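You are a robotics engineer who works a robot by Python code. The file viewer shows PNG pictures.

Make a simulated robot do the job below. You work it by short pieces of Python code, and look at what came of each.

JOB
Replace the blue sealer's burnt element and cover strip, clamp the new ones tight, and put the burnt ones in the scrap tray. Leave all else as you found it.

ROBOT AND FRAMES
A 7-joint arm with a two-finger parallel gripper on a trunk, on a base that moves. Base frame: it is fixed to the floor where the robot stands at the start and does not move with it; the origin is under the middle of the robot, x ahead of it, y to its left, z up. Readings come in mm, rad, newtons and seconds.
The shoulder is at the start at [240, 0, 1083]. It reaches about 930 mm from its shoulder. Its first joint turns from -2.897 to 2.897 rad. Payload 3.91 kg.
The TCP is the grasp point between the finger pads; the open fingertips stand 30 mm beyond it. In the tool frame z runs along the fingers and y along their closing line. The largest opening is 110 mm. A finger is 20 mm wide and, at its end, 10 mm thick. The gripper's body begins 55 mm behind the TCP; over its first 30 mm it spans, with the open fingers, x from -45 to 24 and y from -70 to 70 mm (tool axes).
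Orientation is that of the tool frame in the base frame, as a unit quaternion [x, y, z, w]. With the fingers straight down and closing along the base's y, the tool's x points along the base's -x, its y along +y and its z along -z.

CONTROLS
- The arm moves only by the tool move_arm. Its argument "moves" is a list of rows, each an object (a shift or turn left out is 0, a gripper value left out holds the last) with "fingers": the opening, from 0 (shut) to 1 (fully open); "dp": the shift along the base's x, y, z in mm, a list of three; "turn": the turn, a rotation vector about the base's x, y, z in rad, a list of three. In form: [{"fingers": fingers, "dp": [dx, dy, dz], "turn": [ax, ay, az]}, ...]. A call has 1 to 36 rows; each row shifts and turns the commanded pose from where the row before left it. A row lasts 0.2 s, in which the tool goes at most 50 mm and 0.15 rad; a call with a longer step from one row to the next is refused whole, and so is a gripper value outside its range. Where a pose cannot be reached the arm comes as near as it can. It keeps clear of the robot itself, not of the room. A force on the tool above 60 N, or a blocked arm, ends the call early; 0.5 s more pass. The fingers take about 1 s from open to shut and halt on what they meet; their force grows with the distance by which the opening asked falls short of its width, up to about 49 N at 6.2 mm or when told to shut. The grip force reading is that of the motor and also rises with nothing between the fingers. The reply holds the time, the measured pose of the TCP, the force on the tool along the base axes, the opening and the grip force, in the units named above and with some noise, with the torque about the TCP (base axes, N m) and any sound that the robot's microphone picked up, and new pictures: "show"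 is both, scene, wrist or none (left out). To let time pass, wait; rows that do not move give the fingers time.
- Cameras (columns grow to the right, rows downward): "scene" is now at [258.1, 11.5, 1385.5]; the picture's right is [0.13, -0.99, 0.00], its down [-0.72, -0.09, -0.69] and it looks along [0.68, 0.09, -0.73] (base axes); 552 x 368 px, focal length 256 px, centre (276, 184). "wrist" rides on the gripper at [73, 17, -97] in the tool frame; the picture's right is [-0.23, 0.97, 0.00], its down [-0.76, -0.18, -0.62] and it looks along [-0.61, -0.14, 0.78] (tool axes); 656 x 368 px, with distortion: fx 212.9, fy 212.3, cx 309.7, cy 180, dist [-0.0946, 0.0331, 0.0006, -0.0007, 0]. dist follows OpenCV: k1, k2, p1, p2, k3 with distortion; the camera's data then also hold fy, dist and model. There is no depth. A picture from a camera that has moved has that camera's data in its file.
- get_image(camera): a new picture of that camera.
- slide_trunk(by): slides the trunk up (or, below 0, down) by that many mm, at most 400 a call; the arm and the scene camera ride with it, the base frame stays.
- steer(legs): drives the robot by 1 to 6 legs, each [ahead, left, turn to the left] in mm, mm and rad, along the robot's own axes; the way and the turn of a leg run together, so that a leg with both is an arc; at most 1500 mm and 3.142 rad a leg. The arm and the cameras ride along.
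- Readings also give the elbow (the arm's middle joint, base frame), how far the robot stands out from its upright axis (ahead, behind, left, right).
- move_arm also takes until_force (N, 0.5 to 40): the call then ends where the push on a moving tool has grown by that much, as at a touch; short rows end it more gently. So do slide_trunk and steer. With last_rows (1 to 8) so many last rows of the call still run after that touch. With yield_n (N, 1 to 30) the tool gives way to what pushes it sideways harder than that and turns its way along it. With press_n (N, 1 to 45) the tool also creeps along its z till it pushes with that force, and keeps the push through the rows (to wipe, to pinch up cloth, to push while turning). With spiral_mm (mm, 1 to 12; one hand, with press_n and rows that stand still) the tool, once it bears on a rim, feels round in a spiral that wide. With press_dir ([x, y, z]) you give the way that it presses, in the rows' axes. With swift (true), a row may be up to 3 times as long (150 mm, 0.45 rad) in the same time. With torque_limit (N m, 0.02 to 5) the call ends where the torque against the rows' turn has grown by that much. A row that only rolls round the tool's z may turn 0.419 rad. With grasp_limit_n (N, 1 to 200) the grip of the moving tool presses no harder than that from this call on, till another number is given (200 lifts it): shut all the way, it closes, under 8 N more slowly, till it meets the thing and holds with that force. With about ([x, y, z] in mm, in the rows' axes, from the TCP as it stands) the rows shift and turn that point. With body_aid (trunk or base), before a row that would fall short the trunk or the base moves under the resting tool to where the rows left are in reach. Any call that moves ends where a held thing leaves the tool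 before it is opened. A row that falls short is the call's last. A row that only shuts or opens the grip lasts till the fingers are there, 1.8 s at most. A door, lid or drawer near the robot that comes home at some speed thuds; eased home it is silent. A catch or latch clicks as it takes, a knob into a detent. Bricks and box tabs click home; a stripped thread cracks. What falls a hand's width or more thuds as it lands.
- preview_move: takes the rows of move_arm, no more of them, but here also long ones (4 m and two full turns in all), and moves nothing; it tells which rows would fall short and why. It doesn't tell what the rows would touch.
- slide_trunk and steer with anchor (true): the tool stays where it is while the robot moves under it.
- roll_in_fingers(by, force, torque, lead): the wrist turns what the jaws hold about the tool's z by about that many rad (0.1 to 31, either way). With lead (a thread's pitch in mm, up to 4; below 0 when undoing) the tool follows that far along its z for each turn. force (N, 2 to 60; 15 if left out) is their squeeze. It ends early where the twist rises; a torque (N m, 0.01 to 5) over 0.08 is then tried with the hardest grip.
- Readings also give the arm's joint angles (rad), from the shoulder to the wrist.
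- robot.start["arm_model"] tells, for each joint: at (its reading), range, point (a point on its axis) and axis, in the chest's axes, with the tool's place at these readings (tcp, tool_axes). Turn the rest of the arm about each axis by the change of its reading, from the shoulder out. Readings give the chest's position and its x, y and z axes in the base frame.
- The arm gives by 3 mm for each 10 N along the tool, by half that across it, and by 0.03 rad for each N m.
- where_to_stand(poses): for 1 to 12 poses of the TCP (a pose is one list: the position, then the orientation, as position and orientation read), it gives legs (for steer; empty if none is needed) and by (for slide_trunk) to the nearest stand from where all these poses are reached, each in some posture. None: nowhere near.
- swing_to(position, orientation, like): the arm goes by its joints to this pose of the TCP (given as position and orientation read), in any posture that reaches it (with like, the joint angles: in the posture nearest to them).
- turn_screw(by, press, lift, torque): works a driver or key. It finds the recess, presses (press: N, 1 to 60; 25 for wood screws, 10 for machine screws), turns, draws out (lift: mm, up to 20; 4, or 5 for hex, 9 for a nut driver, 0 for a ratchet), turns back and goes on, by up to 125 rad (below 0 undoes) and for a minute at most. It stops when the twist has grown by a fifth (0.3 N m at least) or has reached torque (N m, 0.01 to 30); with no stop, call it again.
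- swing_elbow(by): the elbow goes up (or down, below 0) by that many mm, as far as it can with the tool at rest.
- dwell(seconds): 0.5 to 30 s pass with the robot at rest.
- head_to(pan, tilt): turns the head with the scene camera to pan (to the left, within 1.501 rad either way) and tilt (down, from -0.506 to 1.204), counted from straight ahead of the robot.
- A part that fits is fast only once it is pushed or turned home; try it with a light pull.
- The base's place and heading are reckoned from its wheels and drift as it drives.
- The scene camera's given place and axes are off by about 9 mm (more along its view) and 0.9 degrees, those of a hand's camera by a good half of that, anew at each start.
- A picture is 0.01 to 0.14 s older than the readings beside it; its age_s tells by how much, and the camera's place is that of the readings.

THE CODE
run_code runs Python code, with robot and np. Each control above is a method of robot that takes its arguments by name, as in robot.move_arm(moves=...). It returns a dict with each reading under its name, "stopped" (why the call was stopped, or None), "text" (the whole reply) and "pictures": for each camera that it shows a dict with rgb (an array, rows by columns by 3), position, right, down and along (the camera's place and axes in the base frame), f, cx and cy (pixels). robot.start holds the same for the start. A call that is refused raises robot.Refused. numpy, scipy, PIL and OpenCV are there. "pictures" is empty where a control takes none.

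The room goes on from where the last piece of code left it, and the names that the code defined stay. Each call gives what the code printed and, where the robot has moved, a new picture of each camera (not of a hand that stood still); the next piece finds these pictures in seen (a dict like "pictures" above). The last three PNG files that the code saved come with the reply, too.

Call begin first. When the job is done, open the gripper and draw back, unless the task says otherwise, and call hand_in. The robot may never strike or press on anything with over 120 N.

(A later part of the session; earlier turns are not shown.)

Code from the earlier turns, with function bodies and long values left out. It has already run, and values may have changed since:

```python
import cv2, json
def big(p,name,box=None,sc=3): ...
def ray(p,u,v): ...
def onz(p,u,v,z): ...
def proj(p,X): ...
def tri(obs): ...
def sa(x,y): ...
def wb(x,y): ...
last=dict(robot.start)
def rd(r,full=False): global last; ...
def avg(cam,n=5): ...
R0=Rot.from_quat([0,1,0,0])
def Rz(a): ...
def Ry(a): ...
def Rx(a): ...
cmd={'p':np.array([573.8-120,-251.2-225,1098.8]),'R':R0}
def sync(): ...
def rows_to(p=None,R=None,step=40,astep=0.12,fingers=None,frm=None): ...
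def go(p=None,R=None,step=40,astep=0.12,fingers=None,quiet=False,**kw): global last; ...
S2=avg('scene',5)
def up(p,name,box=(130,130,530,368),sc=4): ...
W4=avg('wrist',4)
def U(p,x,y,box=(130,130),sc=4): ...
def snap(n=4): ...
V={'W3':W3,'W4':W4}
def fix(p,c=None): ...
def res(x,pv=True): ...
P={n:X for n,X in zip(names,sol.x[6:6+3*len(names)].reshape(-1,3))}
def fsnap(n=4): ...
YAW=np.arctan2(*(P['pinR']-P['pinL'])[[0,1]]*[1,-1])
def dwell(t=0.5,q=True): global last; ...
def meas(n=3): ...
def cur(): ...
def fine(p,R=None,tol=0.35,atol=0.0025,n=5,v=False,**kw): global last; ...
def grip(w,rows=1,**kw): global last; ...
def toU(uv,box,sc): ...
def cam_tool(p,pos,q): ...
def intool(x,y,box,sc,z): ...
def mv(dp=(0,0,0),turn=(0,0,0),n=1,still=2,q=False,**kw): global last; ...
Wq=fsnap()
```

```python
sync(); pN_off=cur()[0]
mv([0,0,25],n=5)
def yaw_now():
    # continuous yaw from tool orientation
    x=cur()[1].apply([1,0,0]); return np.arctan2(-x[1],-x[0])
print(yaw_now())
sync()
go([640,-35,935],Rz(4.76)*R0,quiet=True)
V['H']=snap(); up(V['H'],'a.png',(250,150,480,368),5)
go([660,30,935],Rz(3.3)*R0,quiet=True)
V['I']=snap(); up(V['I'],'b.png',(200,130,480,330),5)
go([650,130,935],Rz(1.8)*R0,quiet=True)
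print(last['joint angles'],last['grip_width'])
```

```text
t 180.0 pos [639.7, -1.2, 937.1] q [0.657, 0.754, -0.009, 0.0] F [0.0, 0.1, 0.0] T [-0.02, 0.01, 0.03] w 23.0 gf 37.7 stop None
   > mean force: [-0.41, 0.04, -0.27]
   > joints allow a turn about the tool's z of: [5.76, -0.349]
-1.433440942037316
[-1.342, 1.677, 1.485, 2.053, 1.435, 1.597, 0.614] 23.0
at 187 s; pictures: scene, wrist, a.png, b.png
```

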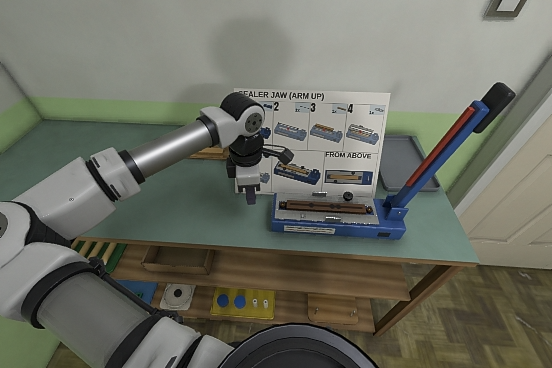

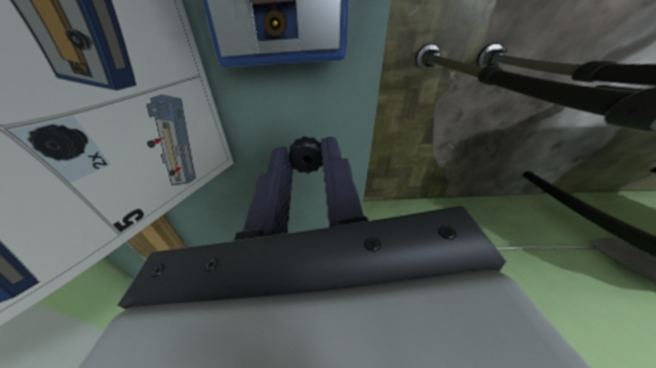

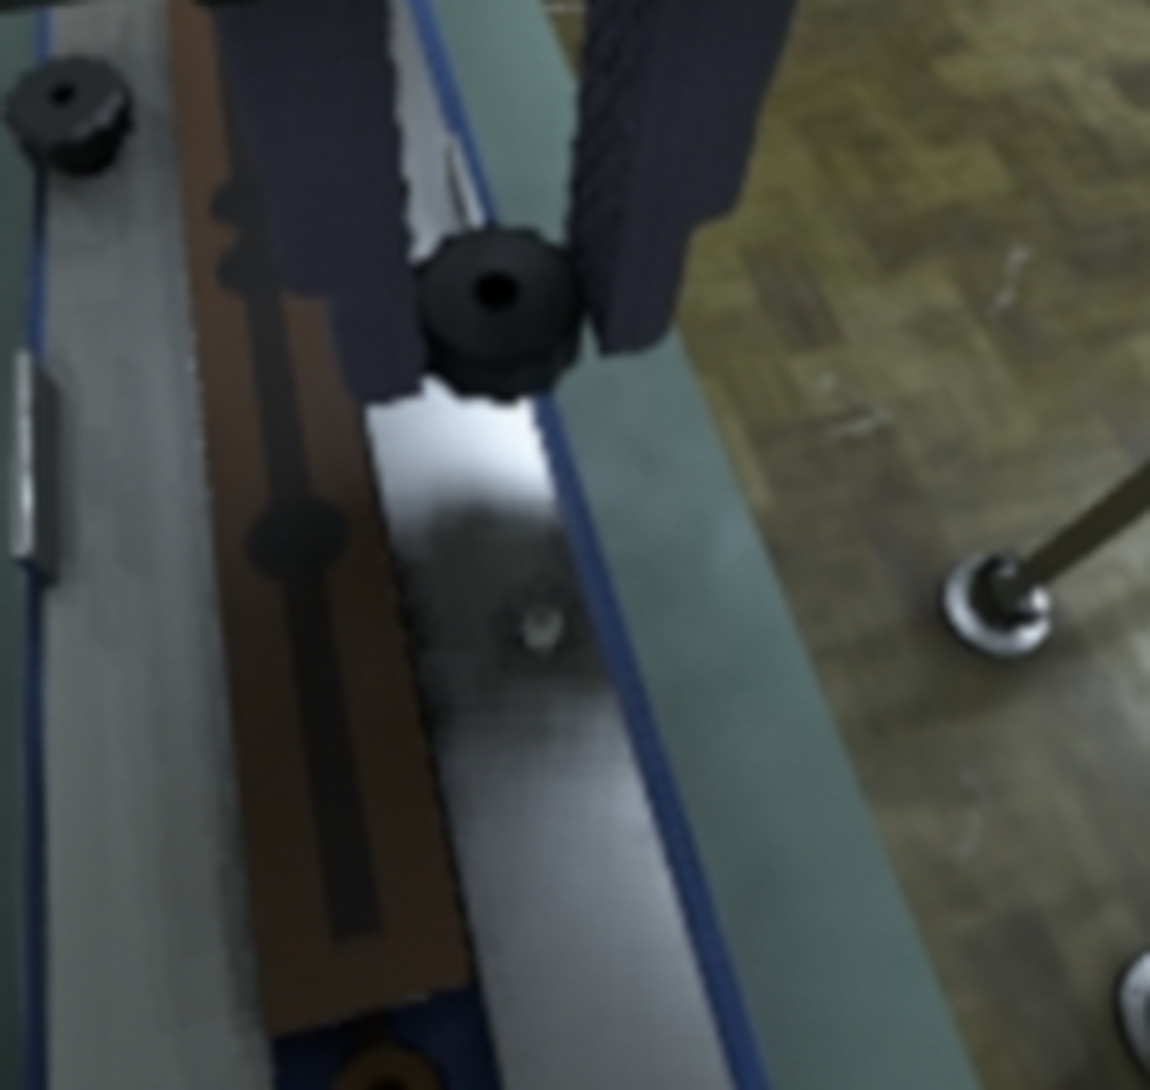

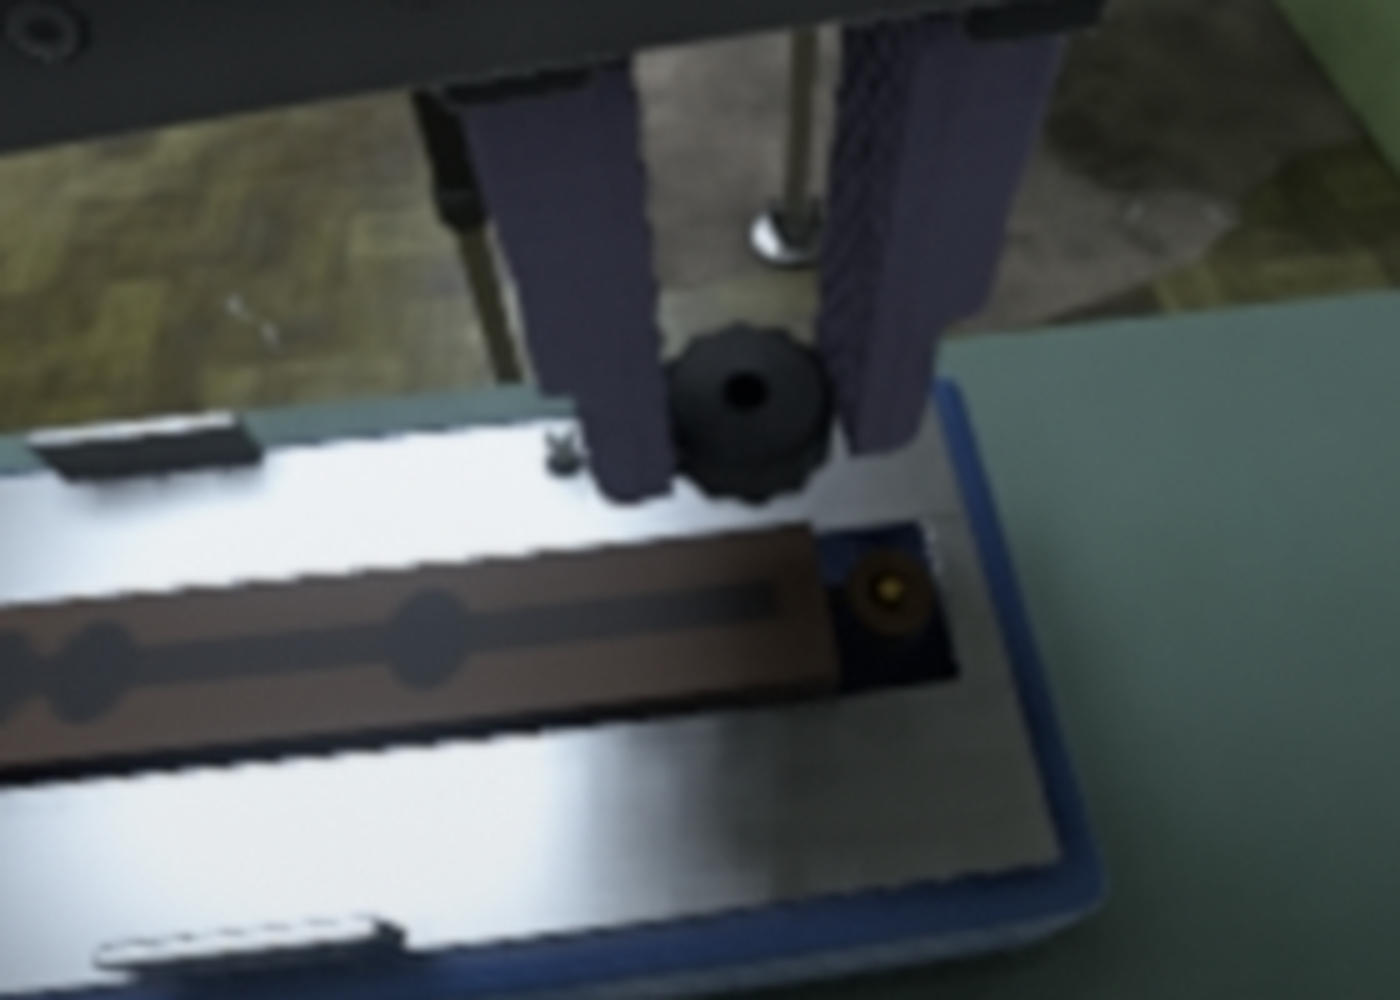

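```python
Rq=Rz(YAW+np.pi/2)*R0
def goto(p,R=None,**kw):
    R=cmd['R'] if R is None else R
    sync(); return go(p,R,**kw)
go([640,135,865],Rq,quiet=True); rd(last)
go([640,135,835],step=2,until_force=2.5)
dwell(0.5,False)
up(fsnap(),'a.png',(290,160,410,260),8)
```

```text
t 187.5 pos [638.9, 134.7, 866.5] q [0.727, -0.687, -0.002, 0.002] F [0.2, 0.2, -0.9] T [0.02, 0.02, -0.01] w 23.0 gf 37.5 stop None
   > joints allow a turn about the tool's z of: [2.094, -3.665]
t 190.5 pos [639.3, 136.2, 844.1] q [0.727, -0.686, -0.002, 0.002] F [-0.3, 0.7, 0.0] T [-0.02, 0.03, 0.03] w 23.0 gf 37.2 stop stopped in row 13: the force on the tool changed by as much as was asked; the commanded pose now lies on the row's line, as far along as the tool got
   > joints allow a turn about the tool's z of: [2.094, -3.84]
   > stopped in row 13: the force on the tool changed by as much as was asked; the commanded pose now lies on the row's line, as far along as the tool got
t 191.0 pos [639.3, 136.2, 844.1] q [0.727, -0.686, -0.002, 0.002] F [-0.7, 0.7, -0.1] T [-0.01, 0.01, 0.03] w 23.0 gf 37.8 stop None
   > mean force: [-0.19, 0.06, 0.39]
at 191 s; pictures: scene, wrist, a.png
```

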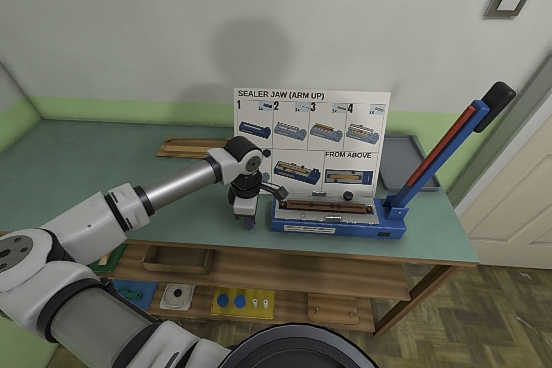

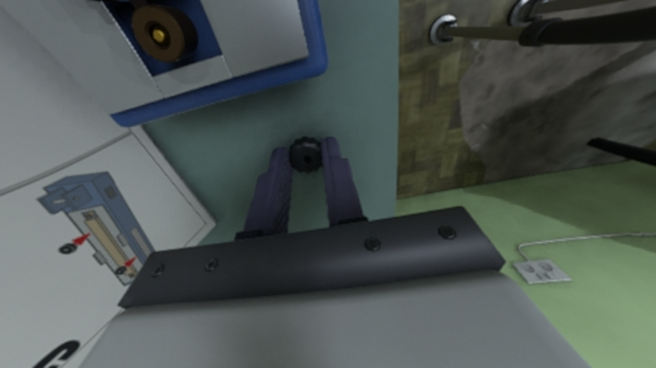

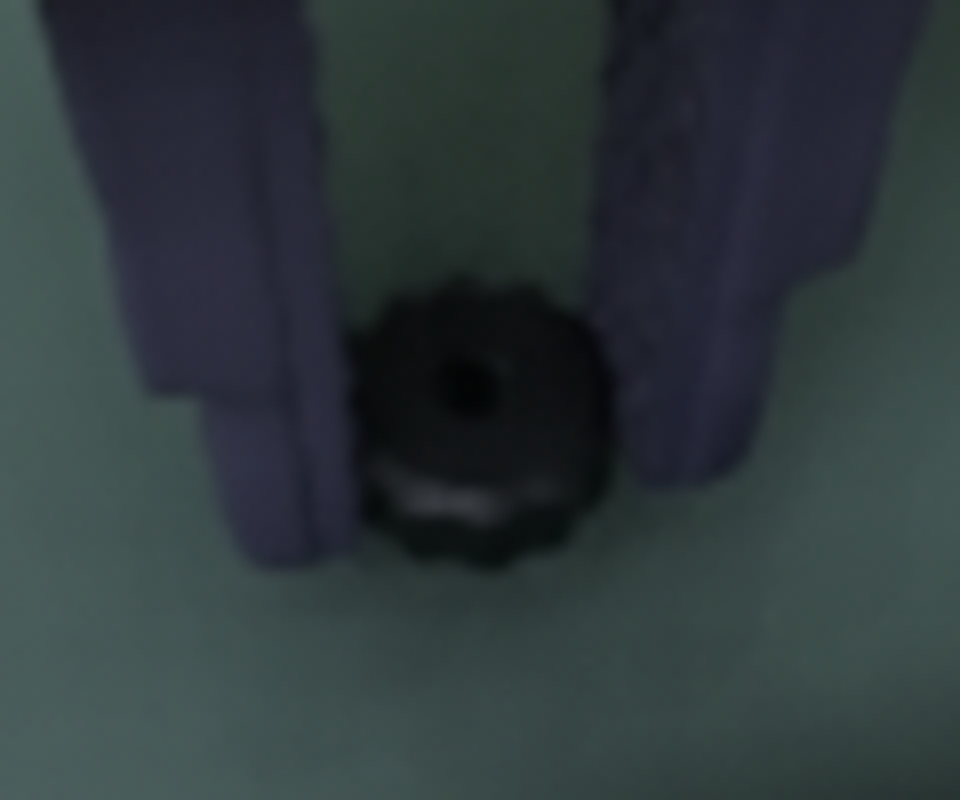

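```python
Wf=fsnap(); up(Wf,'b.png',(420,270,560,368),8)
nutN_park=cur()[0].copy()
grip(36,2); mv([0,0,30],n=3,q=True); Wp=fsnap(); up(Wp,'a.png',(270,150,430,290),6)
go([650,120,950],quiet=True)
# sealer arm: assume plane through the jaw's centre line
C=(P['pinL']+P['pinR'])/2; ax=(P['pinL']-P['pinR']); ax[2]=0; ax/=np.linalg.norm(ax); ac=np.array([ax[1],-ax[0],0])
print(C,ax,ac)
def onplane(p,u,v,P0,n):
    o,d=ray(p,u,v); return o+d*((P0-o)@n)/(d@n)
for nme,(x,y) in dict(redlo=(640,675),redhi=(1015,213),top=(1200,65),toptip=(1303,135),piv=(600,853)).items():
    print(nme,onplane(S2,300+x/6,70+y/6,C,ac))
print(tri([U(fix(W4),1412,326),(S2,400,70+853/6)]))
```

```text
[676.38 -60.46 868.28] [-0.05  1.    0.  ] [1.   0.05 0.  ]
redlo [ 684.64 -225.39  975.23]
redhi [ 686.33 -258.97 1164.36]
top [ 687.49 -282.2  1207.32]
toptip [ 689.34 -318.98 1189.74]
piv [ 685.75 -247.4   869.2 ]
(array([ 661.68, -232.33,  895.15]), [2.4, 2.4])
at 194 s; pictures: scene, wrist, b.png, a.png
```

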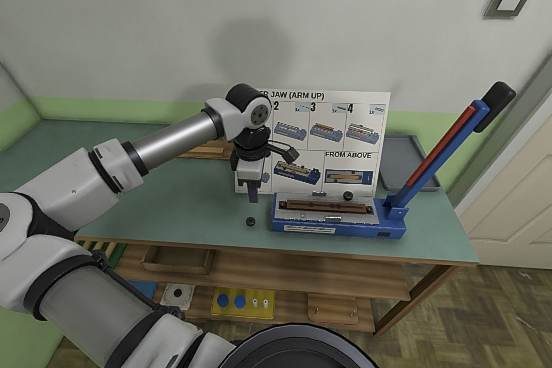

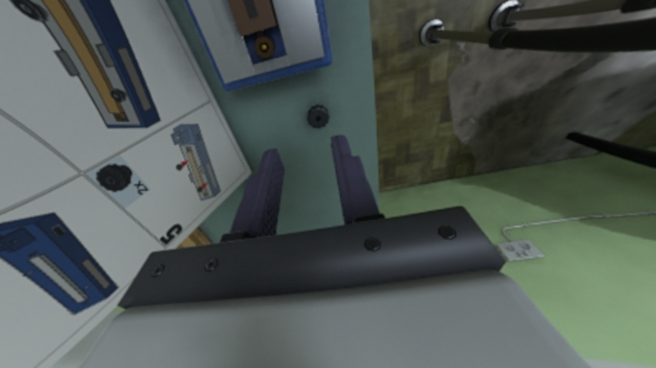

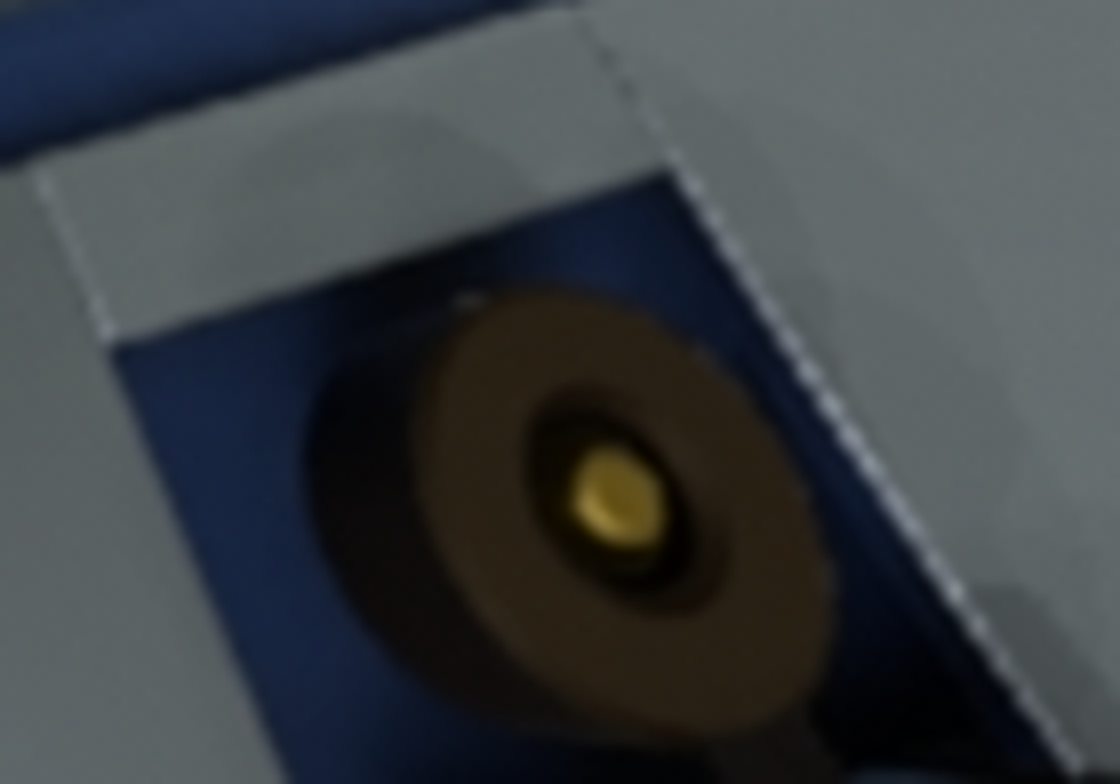

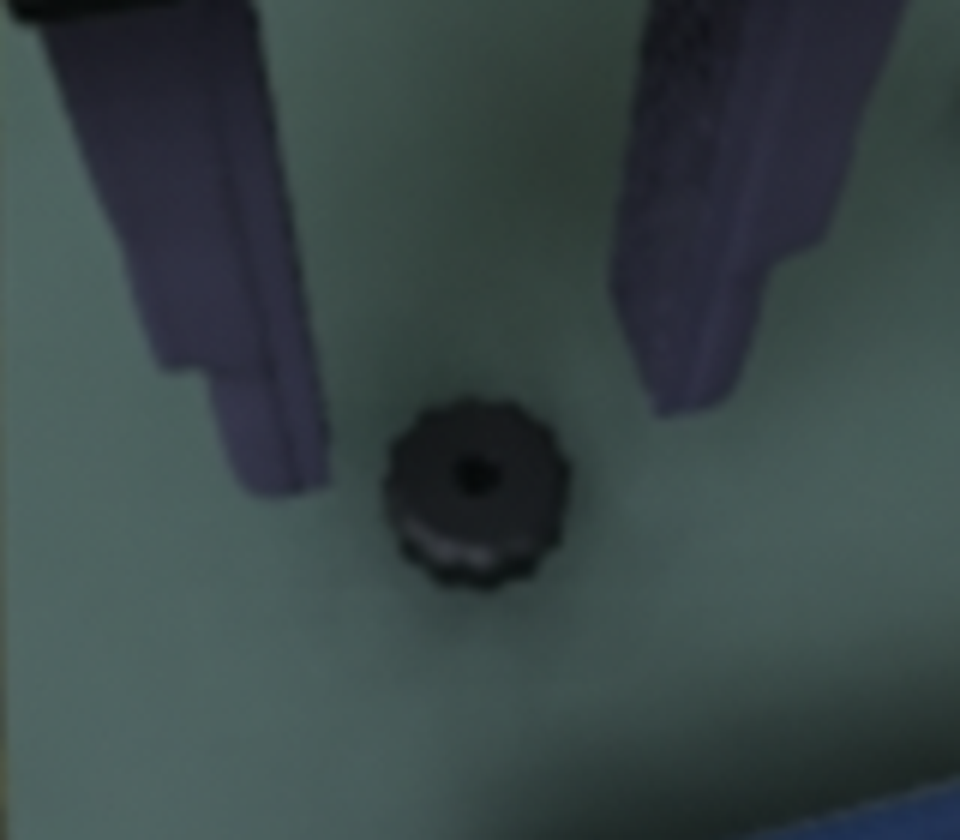

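```python
def Ry_(a): return Rz(a)*R0
go([670,0,950],Ry_(0.3),quiet=True); go([713,-116.5,925],Ry_(-0.3),quiet=True); go([713,-116.5,904],Ry_(-0.9),step=5,quiet=True)
rd(last); print(last['joint angles'])
Wq=fsnap(); up(Wq,'a.png',(290,160,410,260),12)
```

```text
t 200.2 pos [713.5, -118.3, 903.2] q [0.434, 0.901, 0.0, -0.003] F [0.8, 0.2, 1.2] T [0.0, 0.0, 0.02] w 36.4 gf 0.0 stop None
   > joints allow a turn about the tool's z of: [0.0, -5.934]
[-0.682, 1.578, 1.529, 1.854, 1.55, 1.613, 2.869]
at 200 s; pictures: scene, wrist, a.png
```

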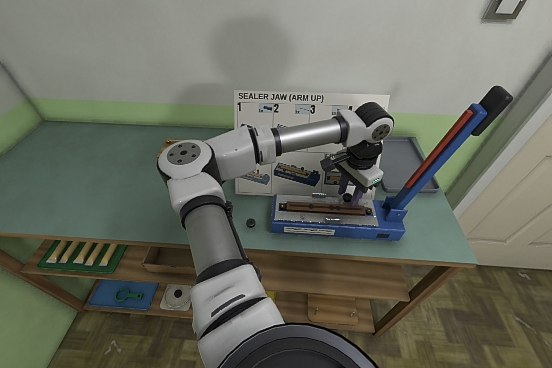

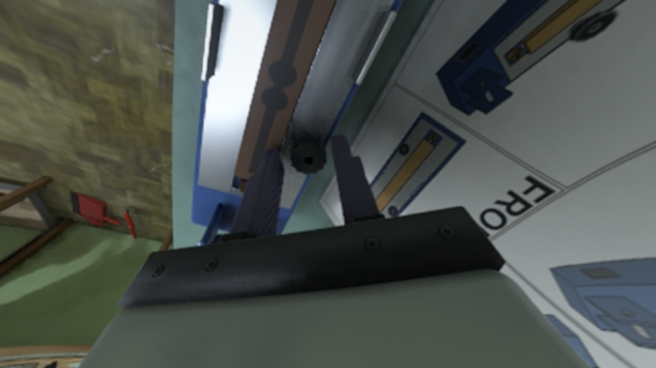

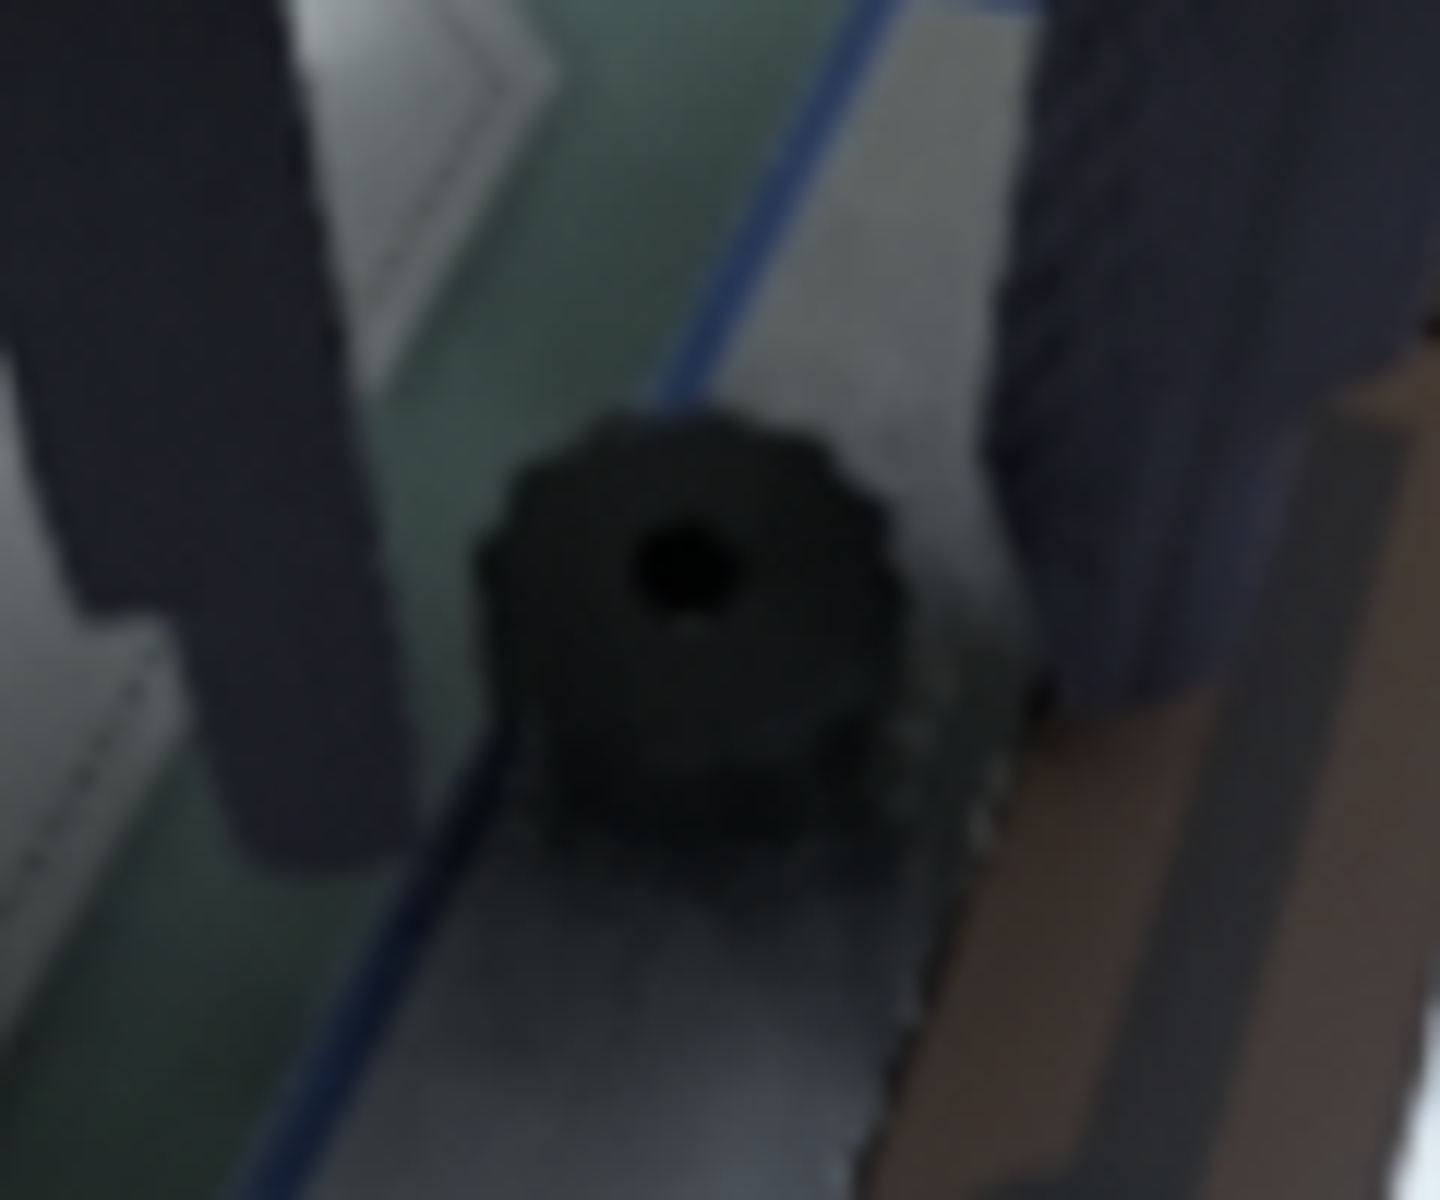

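```python
REF=intool(714,580,(290,160),12,22.3)
e=intool(688,568,(290,160),12,22.3)-REF; print(e)
d=cur()[1].apply([e[0],e[1],0]); mv([d[0],d[1],0])
rd(grip(0,2,grasp_limit_n=40))
for i in range(6):
    r=mv(turn=[0,0,0.05],q=True,still=1); print(r['position'],r['contact_force'],r['ft_torque'],r['grip_width'])
mv(turn=[0,0,1.4],n=5)
tot=1.7
def stroke(sg=1,a=1.7,lead=0.8,f=25):
    grip(33,0)
    mv(turn=[0,0,-sg*a],n=5,still=0,q=True)
    mv([0,0,sg*lead*a/6.283],still=1,q=True)
    grip(0,0,grasp_limit_n=f)
    r=mv(turn=[0,0,sg*a],n=6,q=True)
    print(r['position'],r['contact_force'],r['ft_torque'],r['grip_width'],r['stopped'])
    return r
for i in range(3):
    r=stroke(); tot+=1.7
    if r['stopped']: break
Wq=fsnap(); up(Wq,'a.png',(290,160,410,260),8)
```

```text
[-1.11  1.21  0.  ]
t 200.9 pos [714.9, -117.5, 904.3] q [0.434, 0.901, -0.001, -0.004] F [0.0, -0.4, 0.3] T [-0.02, 0.02, -0.03] w 36.4 gf 0.2 stop None
   > mean force: [0.01, -0.33, -0.01]
   > joints allow a turn about the tool's z of: [0.0, -5.934]
t 202.3 pos [714.7, -118.0, 903.1] q [0.438, 0.899, 0.0, -0.004] F [-3.8, -0.3, 0.3] T [0.08, -0.03, 0.01] w 24.5 gf 37.1 stop None
   > mean force: [-1.61, -0.31, 0.05]
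   > joints allow a turn about the tool's z of: [0.0, -5.934]
[714.7, -117.9, 903.1] [-3.3, -0.7, 0.1] [0.1, 0.04, 0.0] 24.5
[714.7, -117.9, 903.1] [-3.1, -0.7, -1.2] [0.2, -0.04, -0.05] 24.5
[714.7, -117.9, 903.1] [-4.1, -0.5, 0.3] [-0.04, 0.05, -0.07] 24.4
[714.7, -117.9, 903.1] [-2.7, 0.0, -1.0] [0.05, 0.0, -0.01] 24.4
[714.7, -117.8, 903.1] [-3.2, 1.0, 0.1] [-0.08, 0.15, -0.05] 24.4
[714.7, -117.8, 903.1] [-3.2, -0.1, -0.4] [0.01, 0.03, -0.02] 24.4
t 206.9 pos [714.5, -117.6, 903.3] q [-0.387, 0.922, -0.002, -0.001] F [-2.9, 0.6, 0.4] T [0.06, 0.04, -0.06] w 24.4 gf 36.6 stop None
   > mean force: [-4.07, 0.38, 0.14]
   > joints allow a turn about the tool's z of: [1.745, -4.189]
[714.4, -117.0, 904.5] [-1.8, -0.3, 0.6] [0.02, -0.07, 0.01] 23.6 None
[714.2, -117.0, 904.6] [-1.5, 0.0, 0.4] [0.07, 0.0, -0.02] 23.3 None
[714.6, -116.6, 904.1] [-0.8, 2.6, 0.3] [-0.05, -0.04, -0.01] 23.2 None
at 224 s; pictures: scene, wrist, a.png
```

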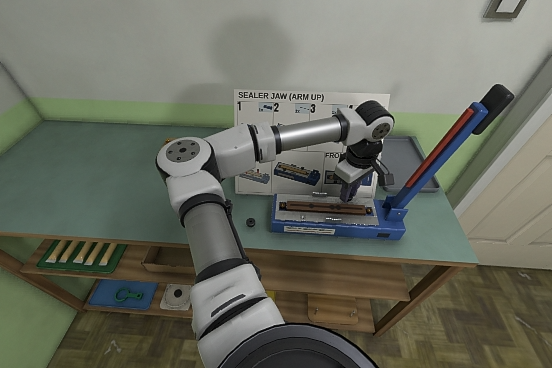

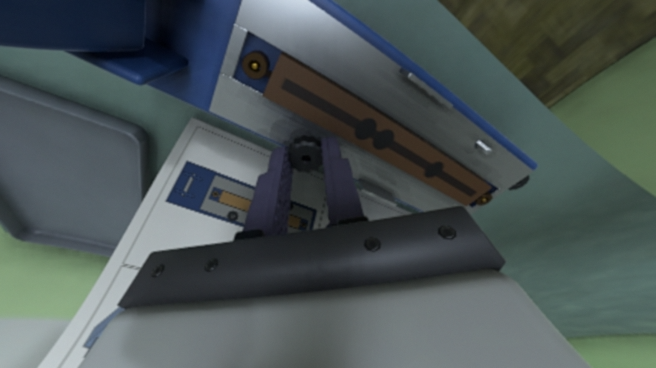

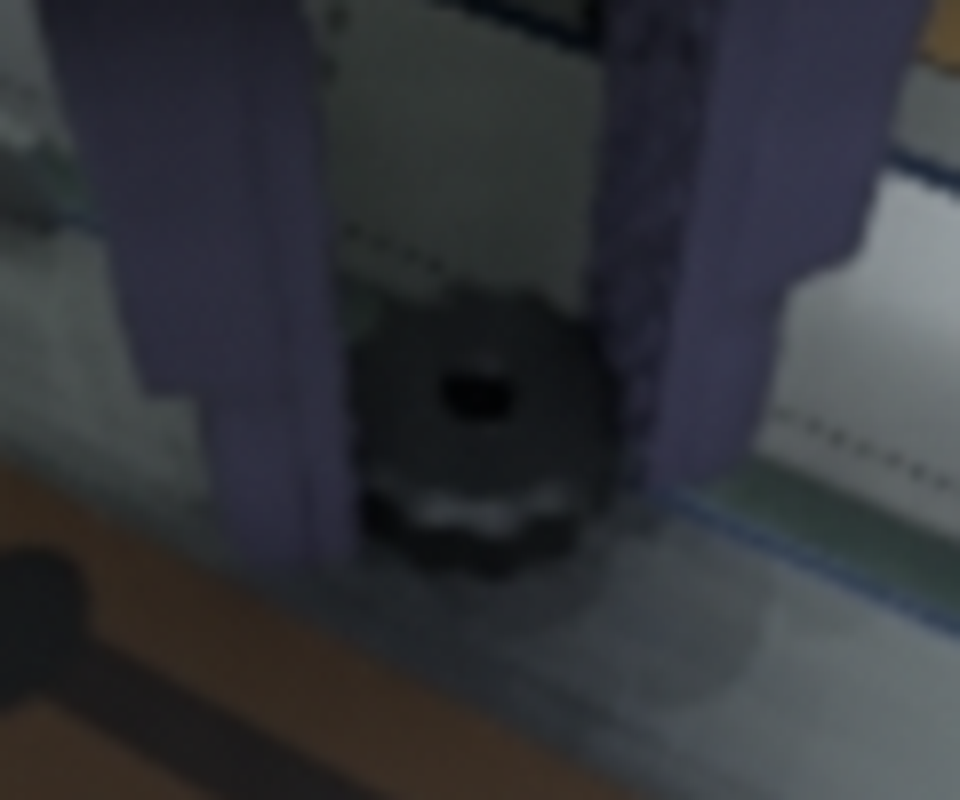

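```python
def mf(r):
    for l in r['text'].split('\n'):
        if l.startswith('mean force'): return np.array(json.loads(l.split(':')[1]))
    return np.array(r['contact_force'])
mv([-0.3,0,0],q=True)
off=False
while tot<32 and not off:
    r=stroke(); tot+=1.7
    if r['stopped']: break
    if tot>18:
        z0=last['position'][2]
        r=mv([0,0,2.0],n=2,still=4,q=True); F=mf(r); print('   tot',round(tot,1),'pull',F,last['position'][2]-z0)
        if F[2]>-1.2:
            r=mv([0,0,1.5],n=2,still=4,q=True); F=mf(r); print('   pull2',F,last['position'][2]-z0)
            if F[2]>-1.5: off=True; break
            mv([0,0,-1.5],q=True,still=0)
        mv([0,0,-2.0],q=True,still=1)
print(off,tot); rd(last)
Wq=fsnap(); up(Wq,'a.png',(290,160,410,260),8)
```

```text
[714.2, -117.1, 904.2] [-3.1, 0.6, 0.0] [-0.04, -0.02, -0.02] 23.4 None
[714.9, -118.4, 904.0] [-2.7, -0.9, -0.1] [-0.02, 0.01, -0.02] 23.2 None
[714.4, -118.0, 903.2] [-0.4, -0.3, 0.5] [0.0, -0.01, 0.03] 23.6 None
[714.5, -117.9, 903.2] [-0.5, 0.9, 0.3] [-0.04, -0.03, 0.04] 23.3 None
[714.1, -118.2, 903.6] [0.1, -0.3, 1.0] [0.0, -0.03, 0.0] 23.5 None
[714.5, -118.0, 903.6] [-0.2, 0.1, -0.7] [-0.01, -0.01, 0.02] 23.6 None
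[714.5, -117.8, 903.5] [0.6, 0.7, 0.6] [0.02, 0.02, -0.04] 23.5 None
   tot 18.7 pull [-0.71  0.13 -5.2 ] 0.0
[713.6, -117.9, 905.7] [0.1, -0.3, 2.9] [0.02, -0.05, 0.01] 23.4 None
   tot 20.4 pull [-0.02 -0.19 -3.06] 0.0
[714.8, -117.9, 905.3] [0.7, -0.3, 0.0] [-0.01, -0.03, 0.01] 23.5 None
   tot 22.1 pull [-0.57 -0.13 -2.91] 0.0
[713.6, -117.8, 907.0] [0.1, 0.3, 4.1] [0.0, -0.01, -0.01] 23.4 None
   tot 23.8 pull [-0.51 -0.15 -2.18] 0.0
[714.9, -118.9, 907.6] [-0.4, -0.3, 0.1] [0.0, -0.04, -0.03] 23.3 None
   tot 25.5 pull [-0.27 -0.16 -2.66] 0.0
[715.1, -118.8, 907.7] [1.0, 0.4, 0.5] [-0.01, 0.0, 0.01] 23.5 None
   tot 27.2 pull [ 0.29  0.35 -0.26] -0.20000000000004547
   pull2 [ 0.02 -0.13 -0.1 ] 1.3999999999999773
True 27.199999999999992
t 303.6 pos [714.7, -118.7, 909.1] q [-0.384, 0.923, -0.001, -0.001] F [-0.3, -0.9, -0.5] T [-0.03, -0.01, 0.0] w 23.5 gf 22.8 stop None
   > mean force: [0.02, -0.13, -0.1]
   > joints allow a turn about the tool's z of: [1.745, -4.363]
at 304 s; pictures: scene, wrist, a.png
```

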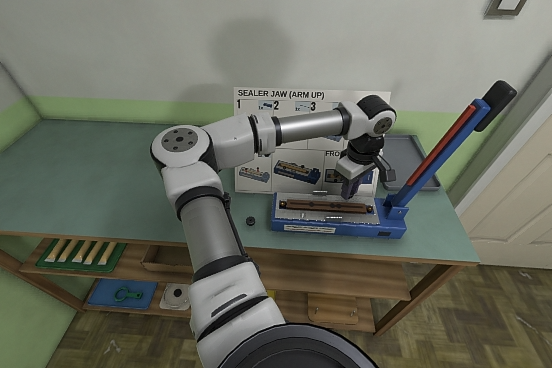

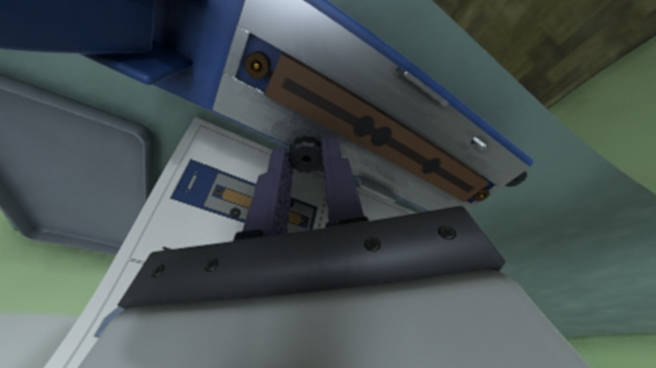

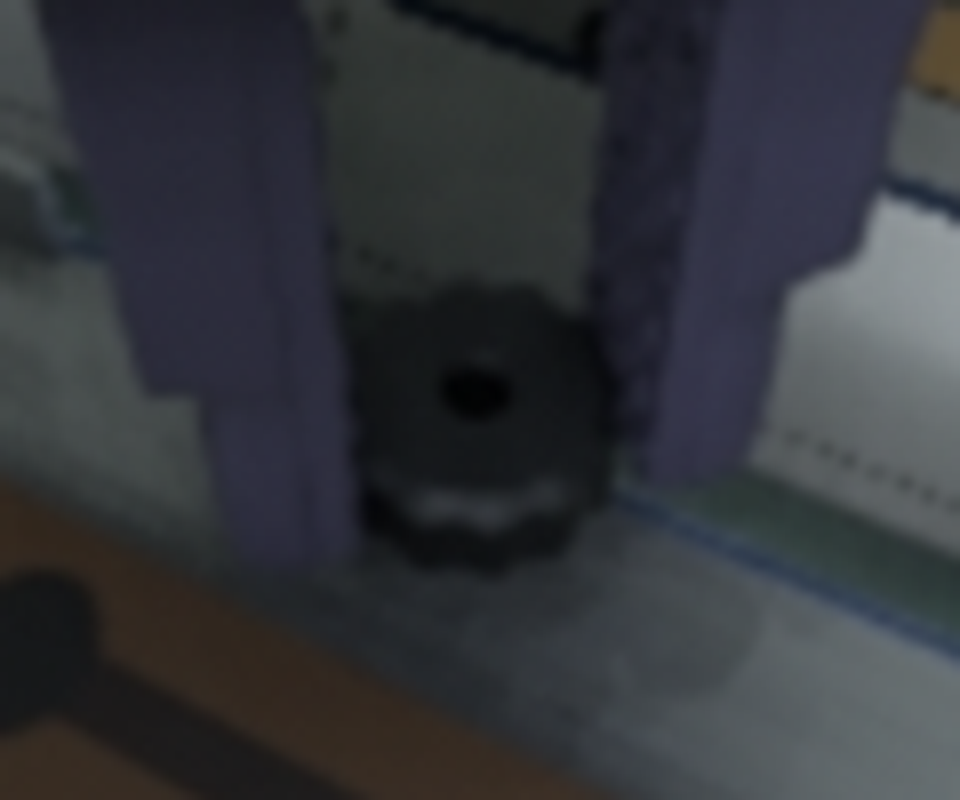

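```python
r=mv([0,0,28],n=7,until_force=5)
sync()
go([700,-60,940],Ry_(0.9),quiet=True); V['J']=snap()
go([695,135,935],Rq,quiet=True)
go([695,135,860],Rq,quiet=True)
go([695,135,835],step=2,until_force=2.5)
nutF_park=cur()[0].copy()
grip(36,2); mv([0,0,30],n=3,q=True); sync(); go([680,110,950],quiet=True,fingers=1)
up(V['J'],'a.png')
```

```text
t 305.6 pos [714.8, -118.1, 937.9] q [-0.384, 0.923, -0.001, 0.0] F [-0.2, 0.5, -0.8] T [-0.02, -0.01, -0.01] w 23.5 gf 22.9 stop None
   > mean force: [0.15, -0.19, -0.28]
   > joints allow a turn about the tool's z of: [1.745, -4.363]
t 311.9 pos [694.5, 136.0, 842.6] q [0.725, -0.689, 0.003, -0.001] F [0.5, 0.7, 0.8] T [0.01, 0.01, -0.02] w 23.5 gf 22.4 stop stopped in row 11: the force on the tool changed by as much as was asked; the commanded pose now lies on the row's line, as far along as the tool got
   > joints allow a turn about the tool's z of: [2.094, -3.84]
   > stopped in row 11: the force on the tool changed by as much as was asked; the commanded pose now lies on the row's line, as far along as the tool got
at 315 s; pictures: scene, wrist, a.png
```

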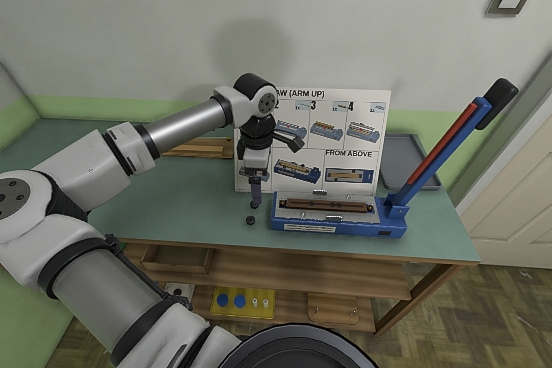

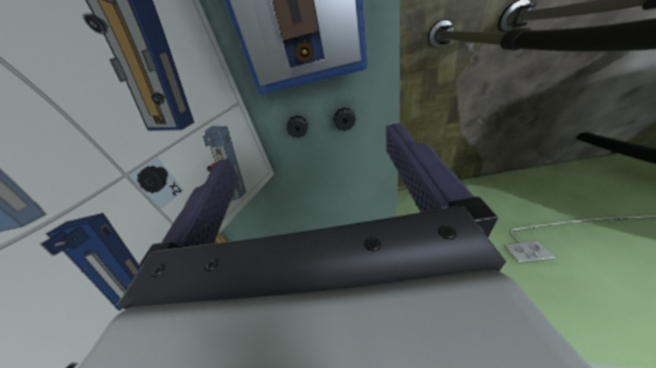

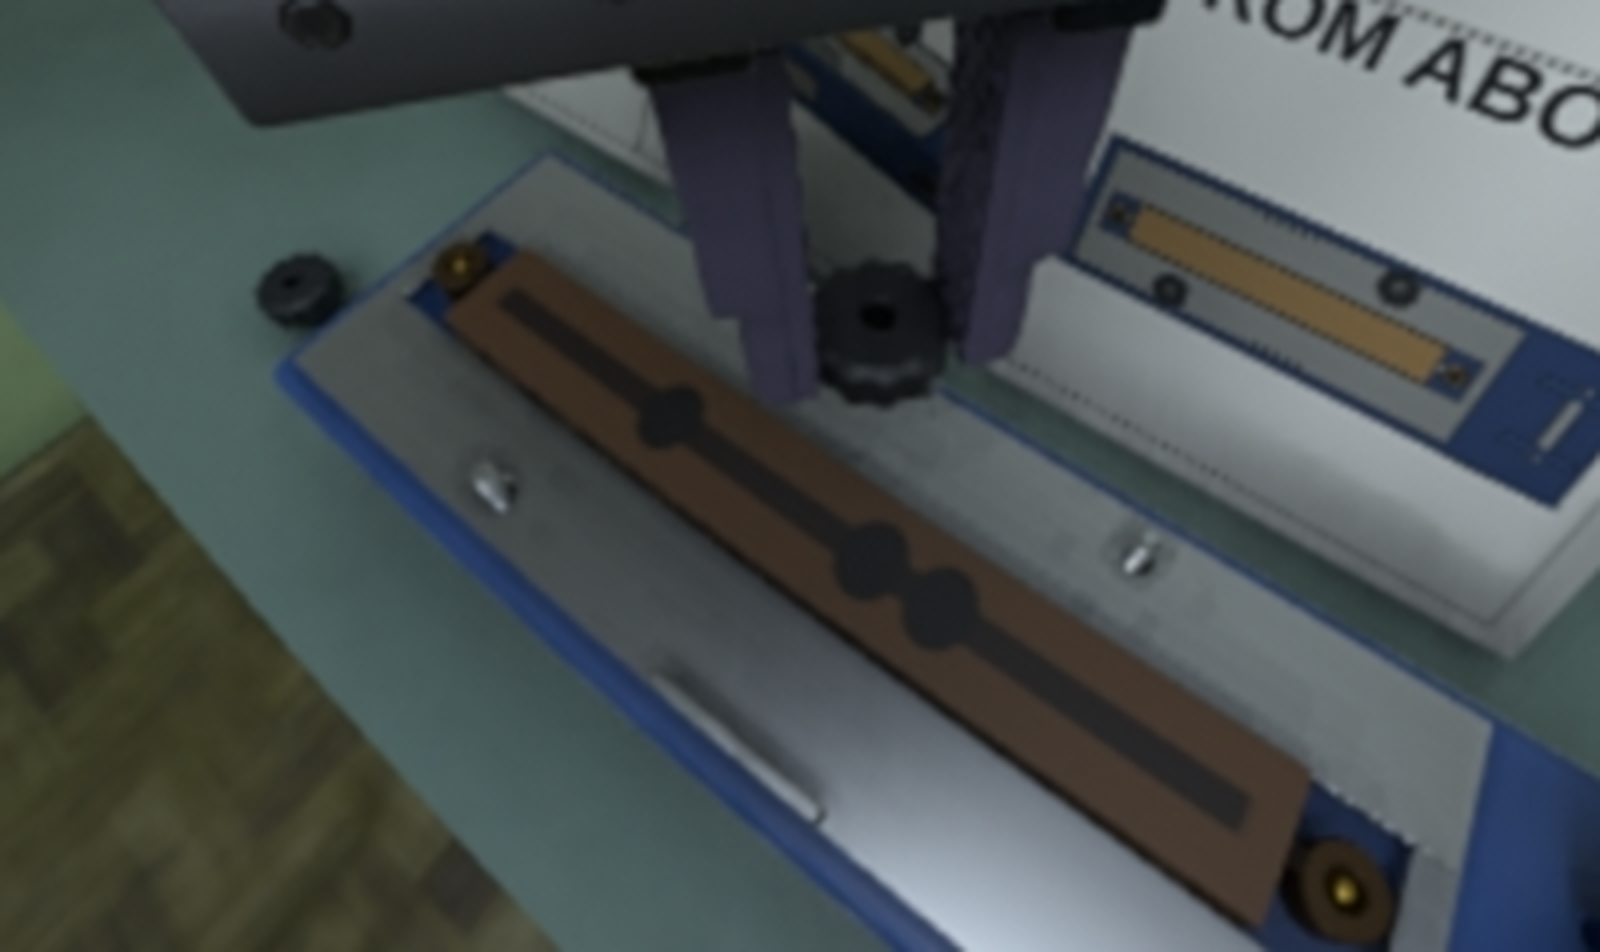

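```python
FV={k:fix(v) for k,v in V.items()}
def sc_(X): d=np.array(X)-C; return np.array([d@ax,d@ac,X[2]])
def ws(a,c,z): p=C+a*ax+c*ac; p[2]=z; return p
T={'nL':dict(B=(693,575),G=(1124,562),A=(842,670),W3=(1056,524),E=(799,290),W4=(606,686)),
'nR':dict(B=(722,772),G=(1060,407),A=(1022,780),W3=(1213,474),E=(657,340),W4=(799,628)),
'fL':dict(B=(1020,372),G=(738,856),A=(908,281),W3=(808,245),E=(1087,545)),
'fR':dict(B=(1070,515),G=(708,635),A=(1041,342),W3=(947,212),E=(922,626),W4=(598,307))}
for n,o in T.items():
    X,e=tri([U(FV[k],*xy) for k,xy in o.items()]); print(n,sc_(X),e)
for n in P: print(n,sc_(P[n]))
go(ws(0,0,940),Rq,quiet=True); go(ws(0,0,915),Rq,step=10,quiet=True); rd(last)
V['K']=snap(); up(V['K'],'a.png',(150,130,550,368),4)
```

```text
nL [  3.07 -40.82 875.86] [0.9, 0.8, 0.6, 0.2, 0.5, 0.6]
nR [-32.79 -40.71 875.37] [1.5, 0.5, 1.0, 0.3, 0.7, 0.2]
fL [ 33.22  41.3  875.34] [1.2, 0.3, 0.7, 0.6, 0.2]
fR [ -3.    41.08 875.57] [0.6, 0.5, 2.3, 0.4, 1.0, 1.1]
pinL [111.07   0.   868.35]
pinR [-111.07    0.    868.21]
nutN [ 58.93 -33.23 881.88]
nutF [-58.85  33.82 881.18]
spot1 [ 37.57   0.06 870.71]
spot2 [-15.65   0.26 870.7 ]
spot3 [-31.37   0.08 870.72]
frNR [-127.74  -41.25  862.96]
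frFR [-128.51   42.23  861.31]
frFL [129.03  42.7  861.05]
frNL [128.79 -42.46 861.31]
stNL [ 99.77 -12.68 870.51]
stFR [-99.72  12.75 870.38]
stFL [100.3   12.68 869.58]
stNR [-99.79 -12.47 869.24]
t 317.6 pos [676.0, -59.0, 914.6] q [0.726, -0.688, -0.001, 0.002] F [0.1, -0.4, -0.1] T [-0.03, 0.02, 0.01] w 110.0 gf 0.1 stop None
   > joints allow a turn about the tool's z of: [2.618, -3.491]
at 318 s; pictures: scene, wrist, a.png
```

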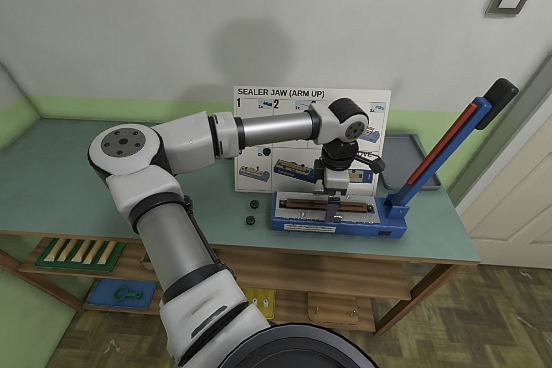

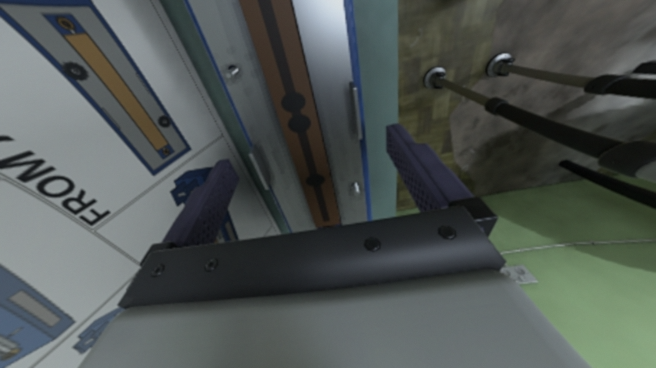

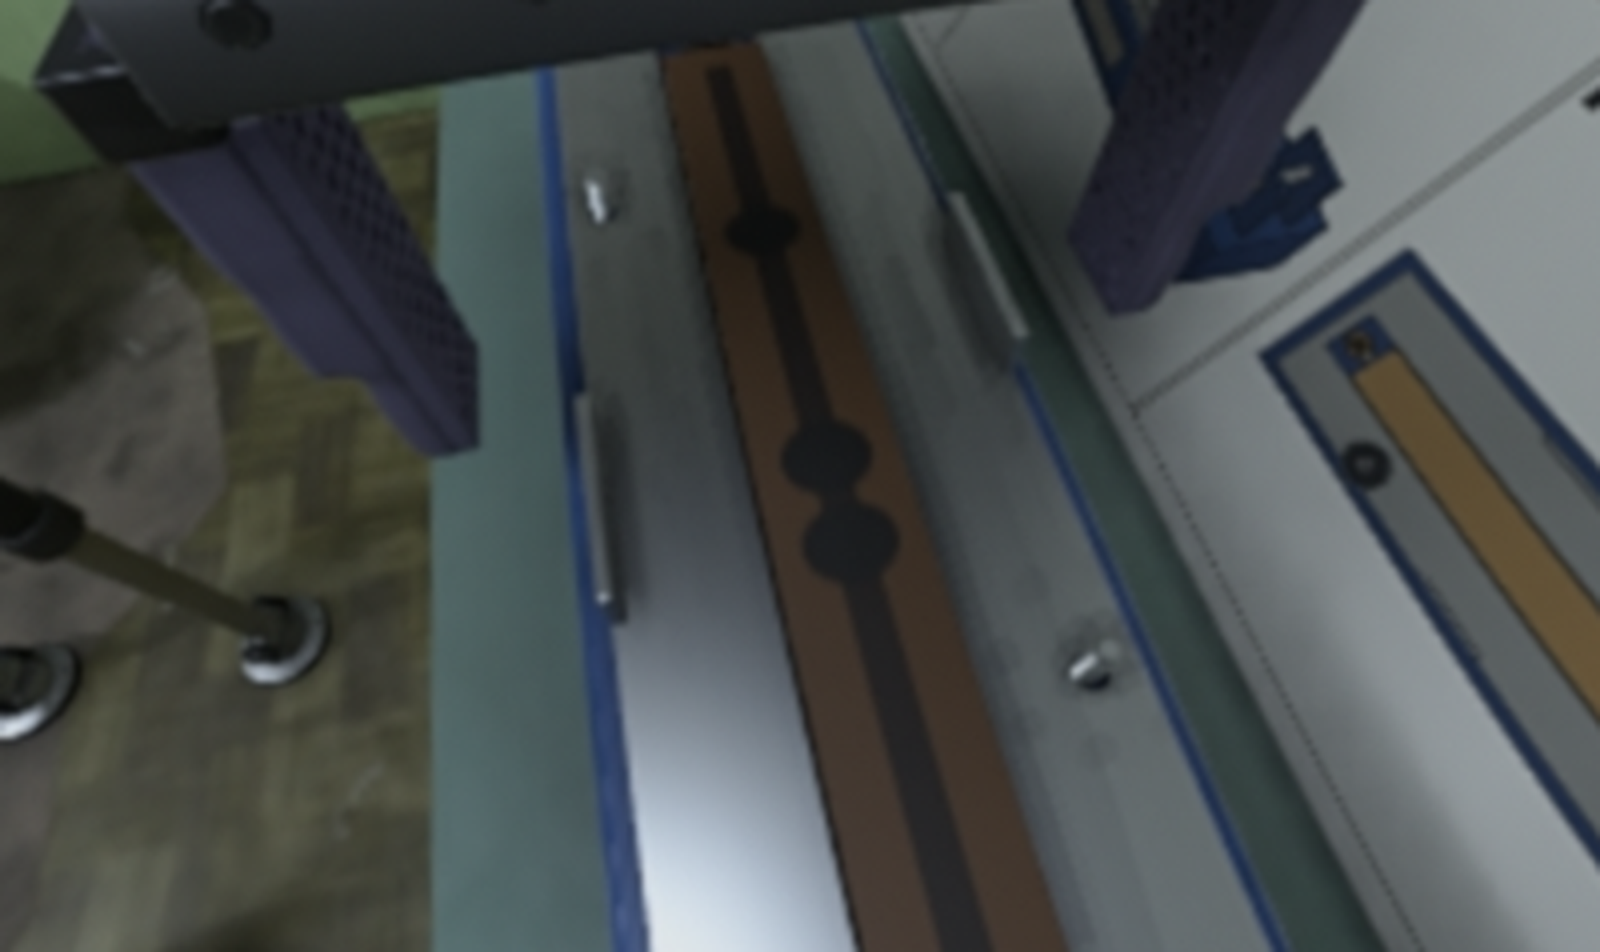

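```python
def tool_pt(xy,z,box=(150,130),sc=4): return intool(xy[0],xy[1],box,sc,z)
zt=914.6-875.5
pts=[tool_pt(xy,zt) for xy in ((585,397),(606,598),(957,194),(1021,335))]
for p_ in pts: print(p_)
print('mid',np.mean(pts,0))
m=np.mean(pts,0); d=cur()[1].apply([m[0],m[1],0]); print(d)
grip(98,0)
mv([d[0],d[1],-10],n=2,q=True)
mv([0,0,-11.3],n=4,until_force=4)
rd(grip(0,3,grasp_limit_n=12))
```

```text
[-0.21 39.28 39.1 ]
[35.39 39.6  39.1 ]
[-29.78 -41.67  39.1 ]
[  5.99 -40.98  39.1 ]
mid [ 2.85 -0.94 39.1 ]
[ 1.09 -2.79 -0.  ]
t 321.4 pos [676.8, -63.0, 893.5] q [0.726, -0.688, -0.001, 0.002] F [0.2, 0.3, 0.6] T [0.0, -0.01, 0.02] w 97.6 gf 0.0 stop None
   > mean force: [0.04, -0.13, -0.27]
   > joints allow a turn about the tool's z of: [2.618, -3.491]
t 323.6 pos [676.7, -63.0, 893.5] q [0.726, -0.688, -0.001, 0.002] F [0.0, -0.7, 0.7] T [0.02, -0.01, -0.02] w 85.9 gf 13.8 stop None
   > mean force: [-0.19, -0.01, -0.08]
   > joints allow a turn about the tool's z of: [2.618, -3.491]
at 324 s; pictures: scene, wrist
```

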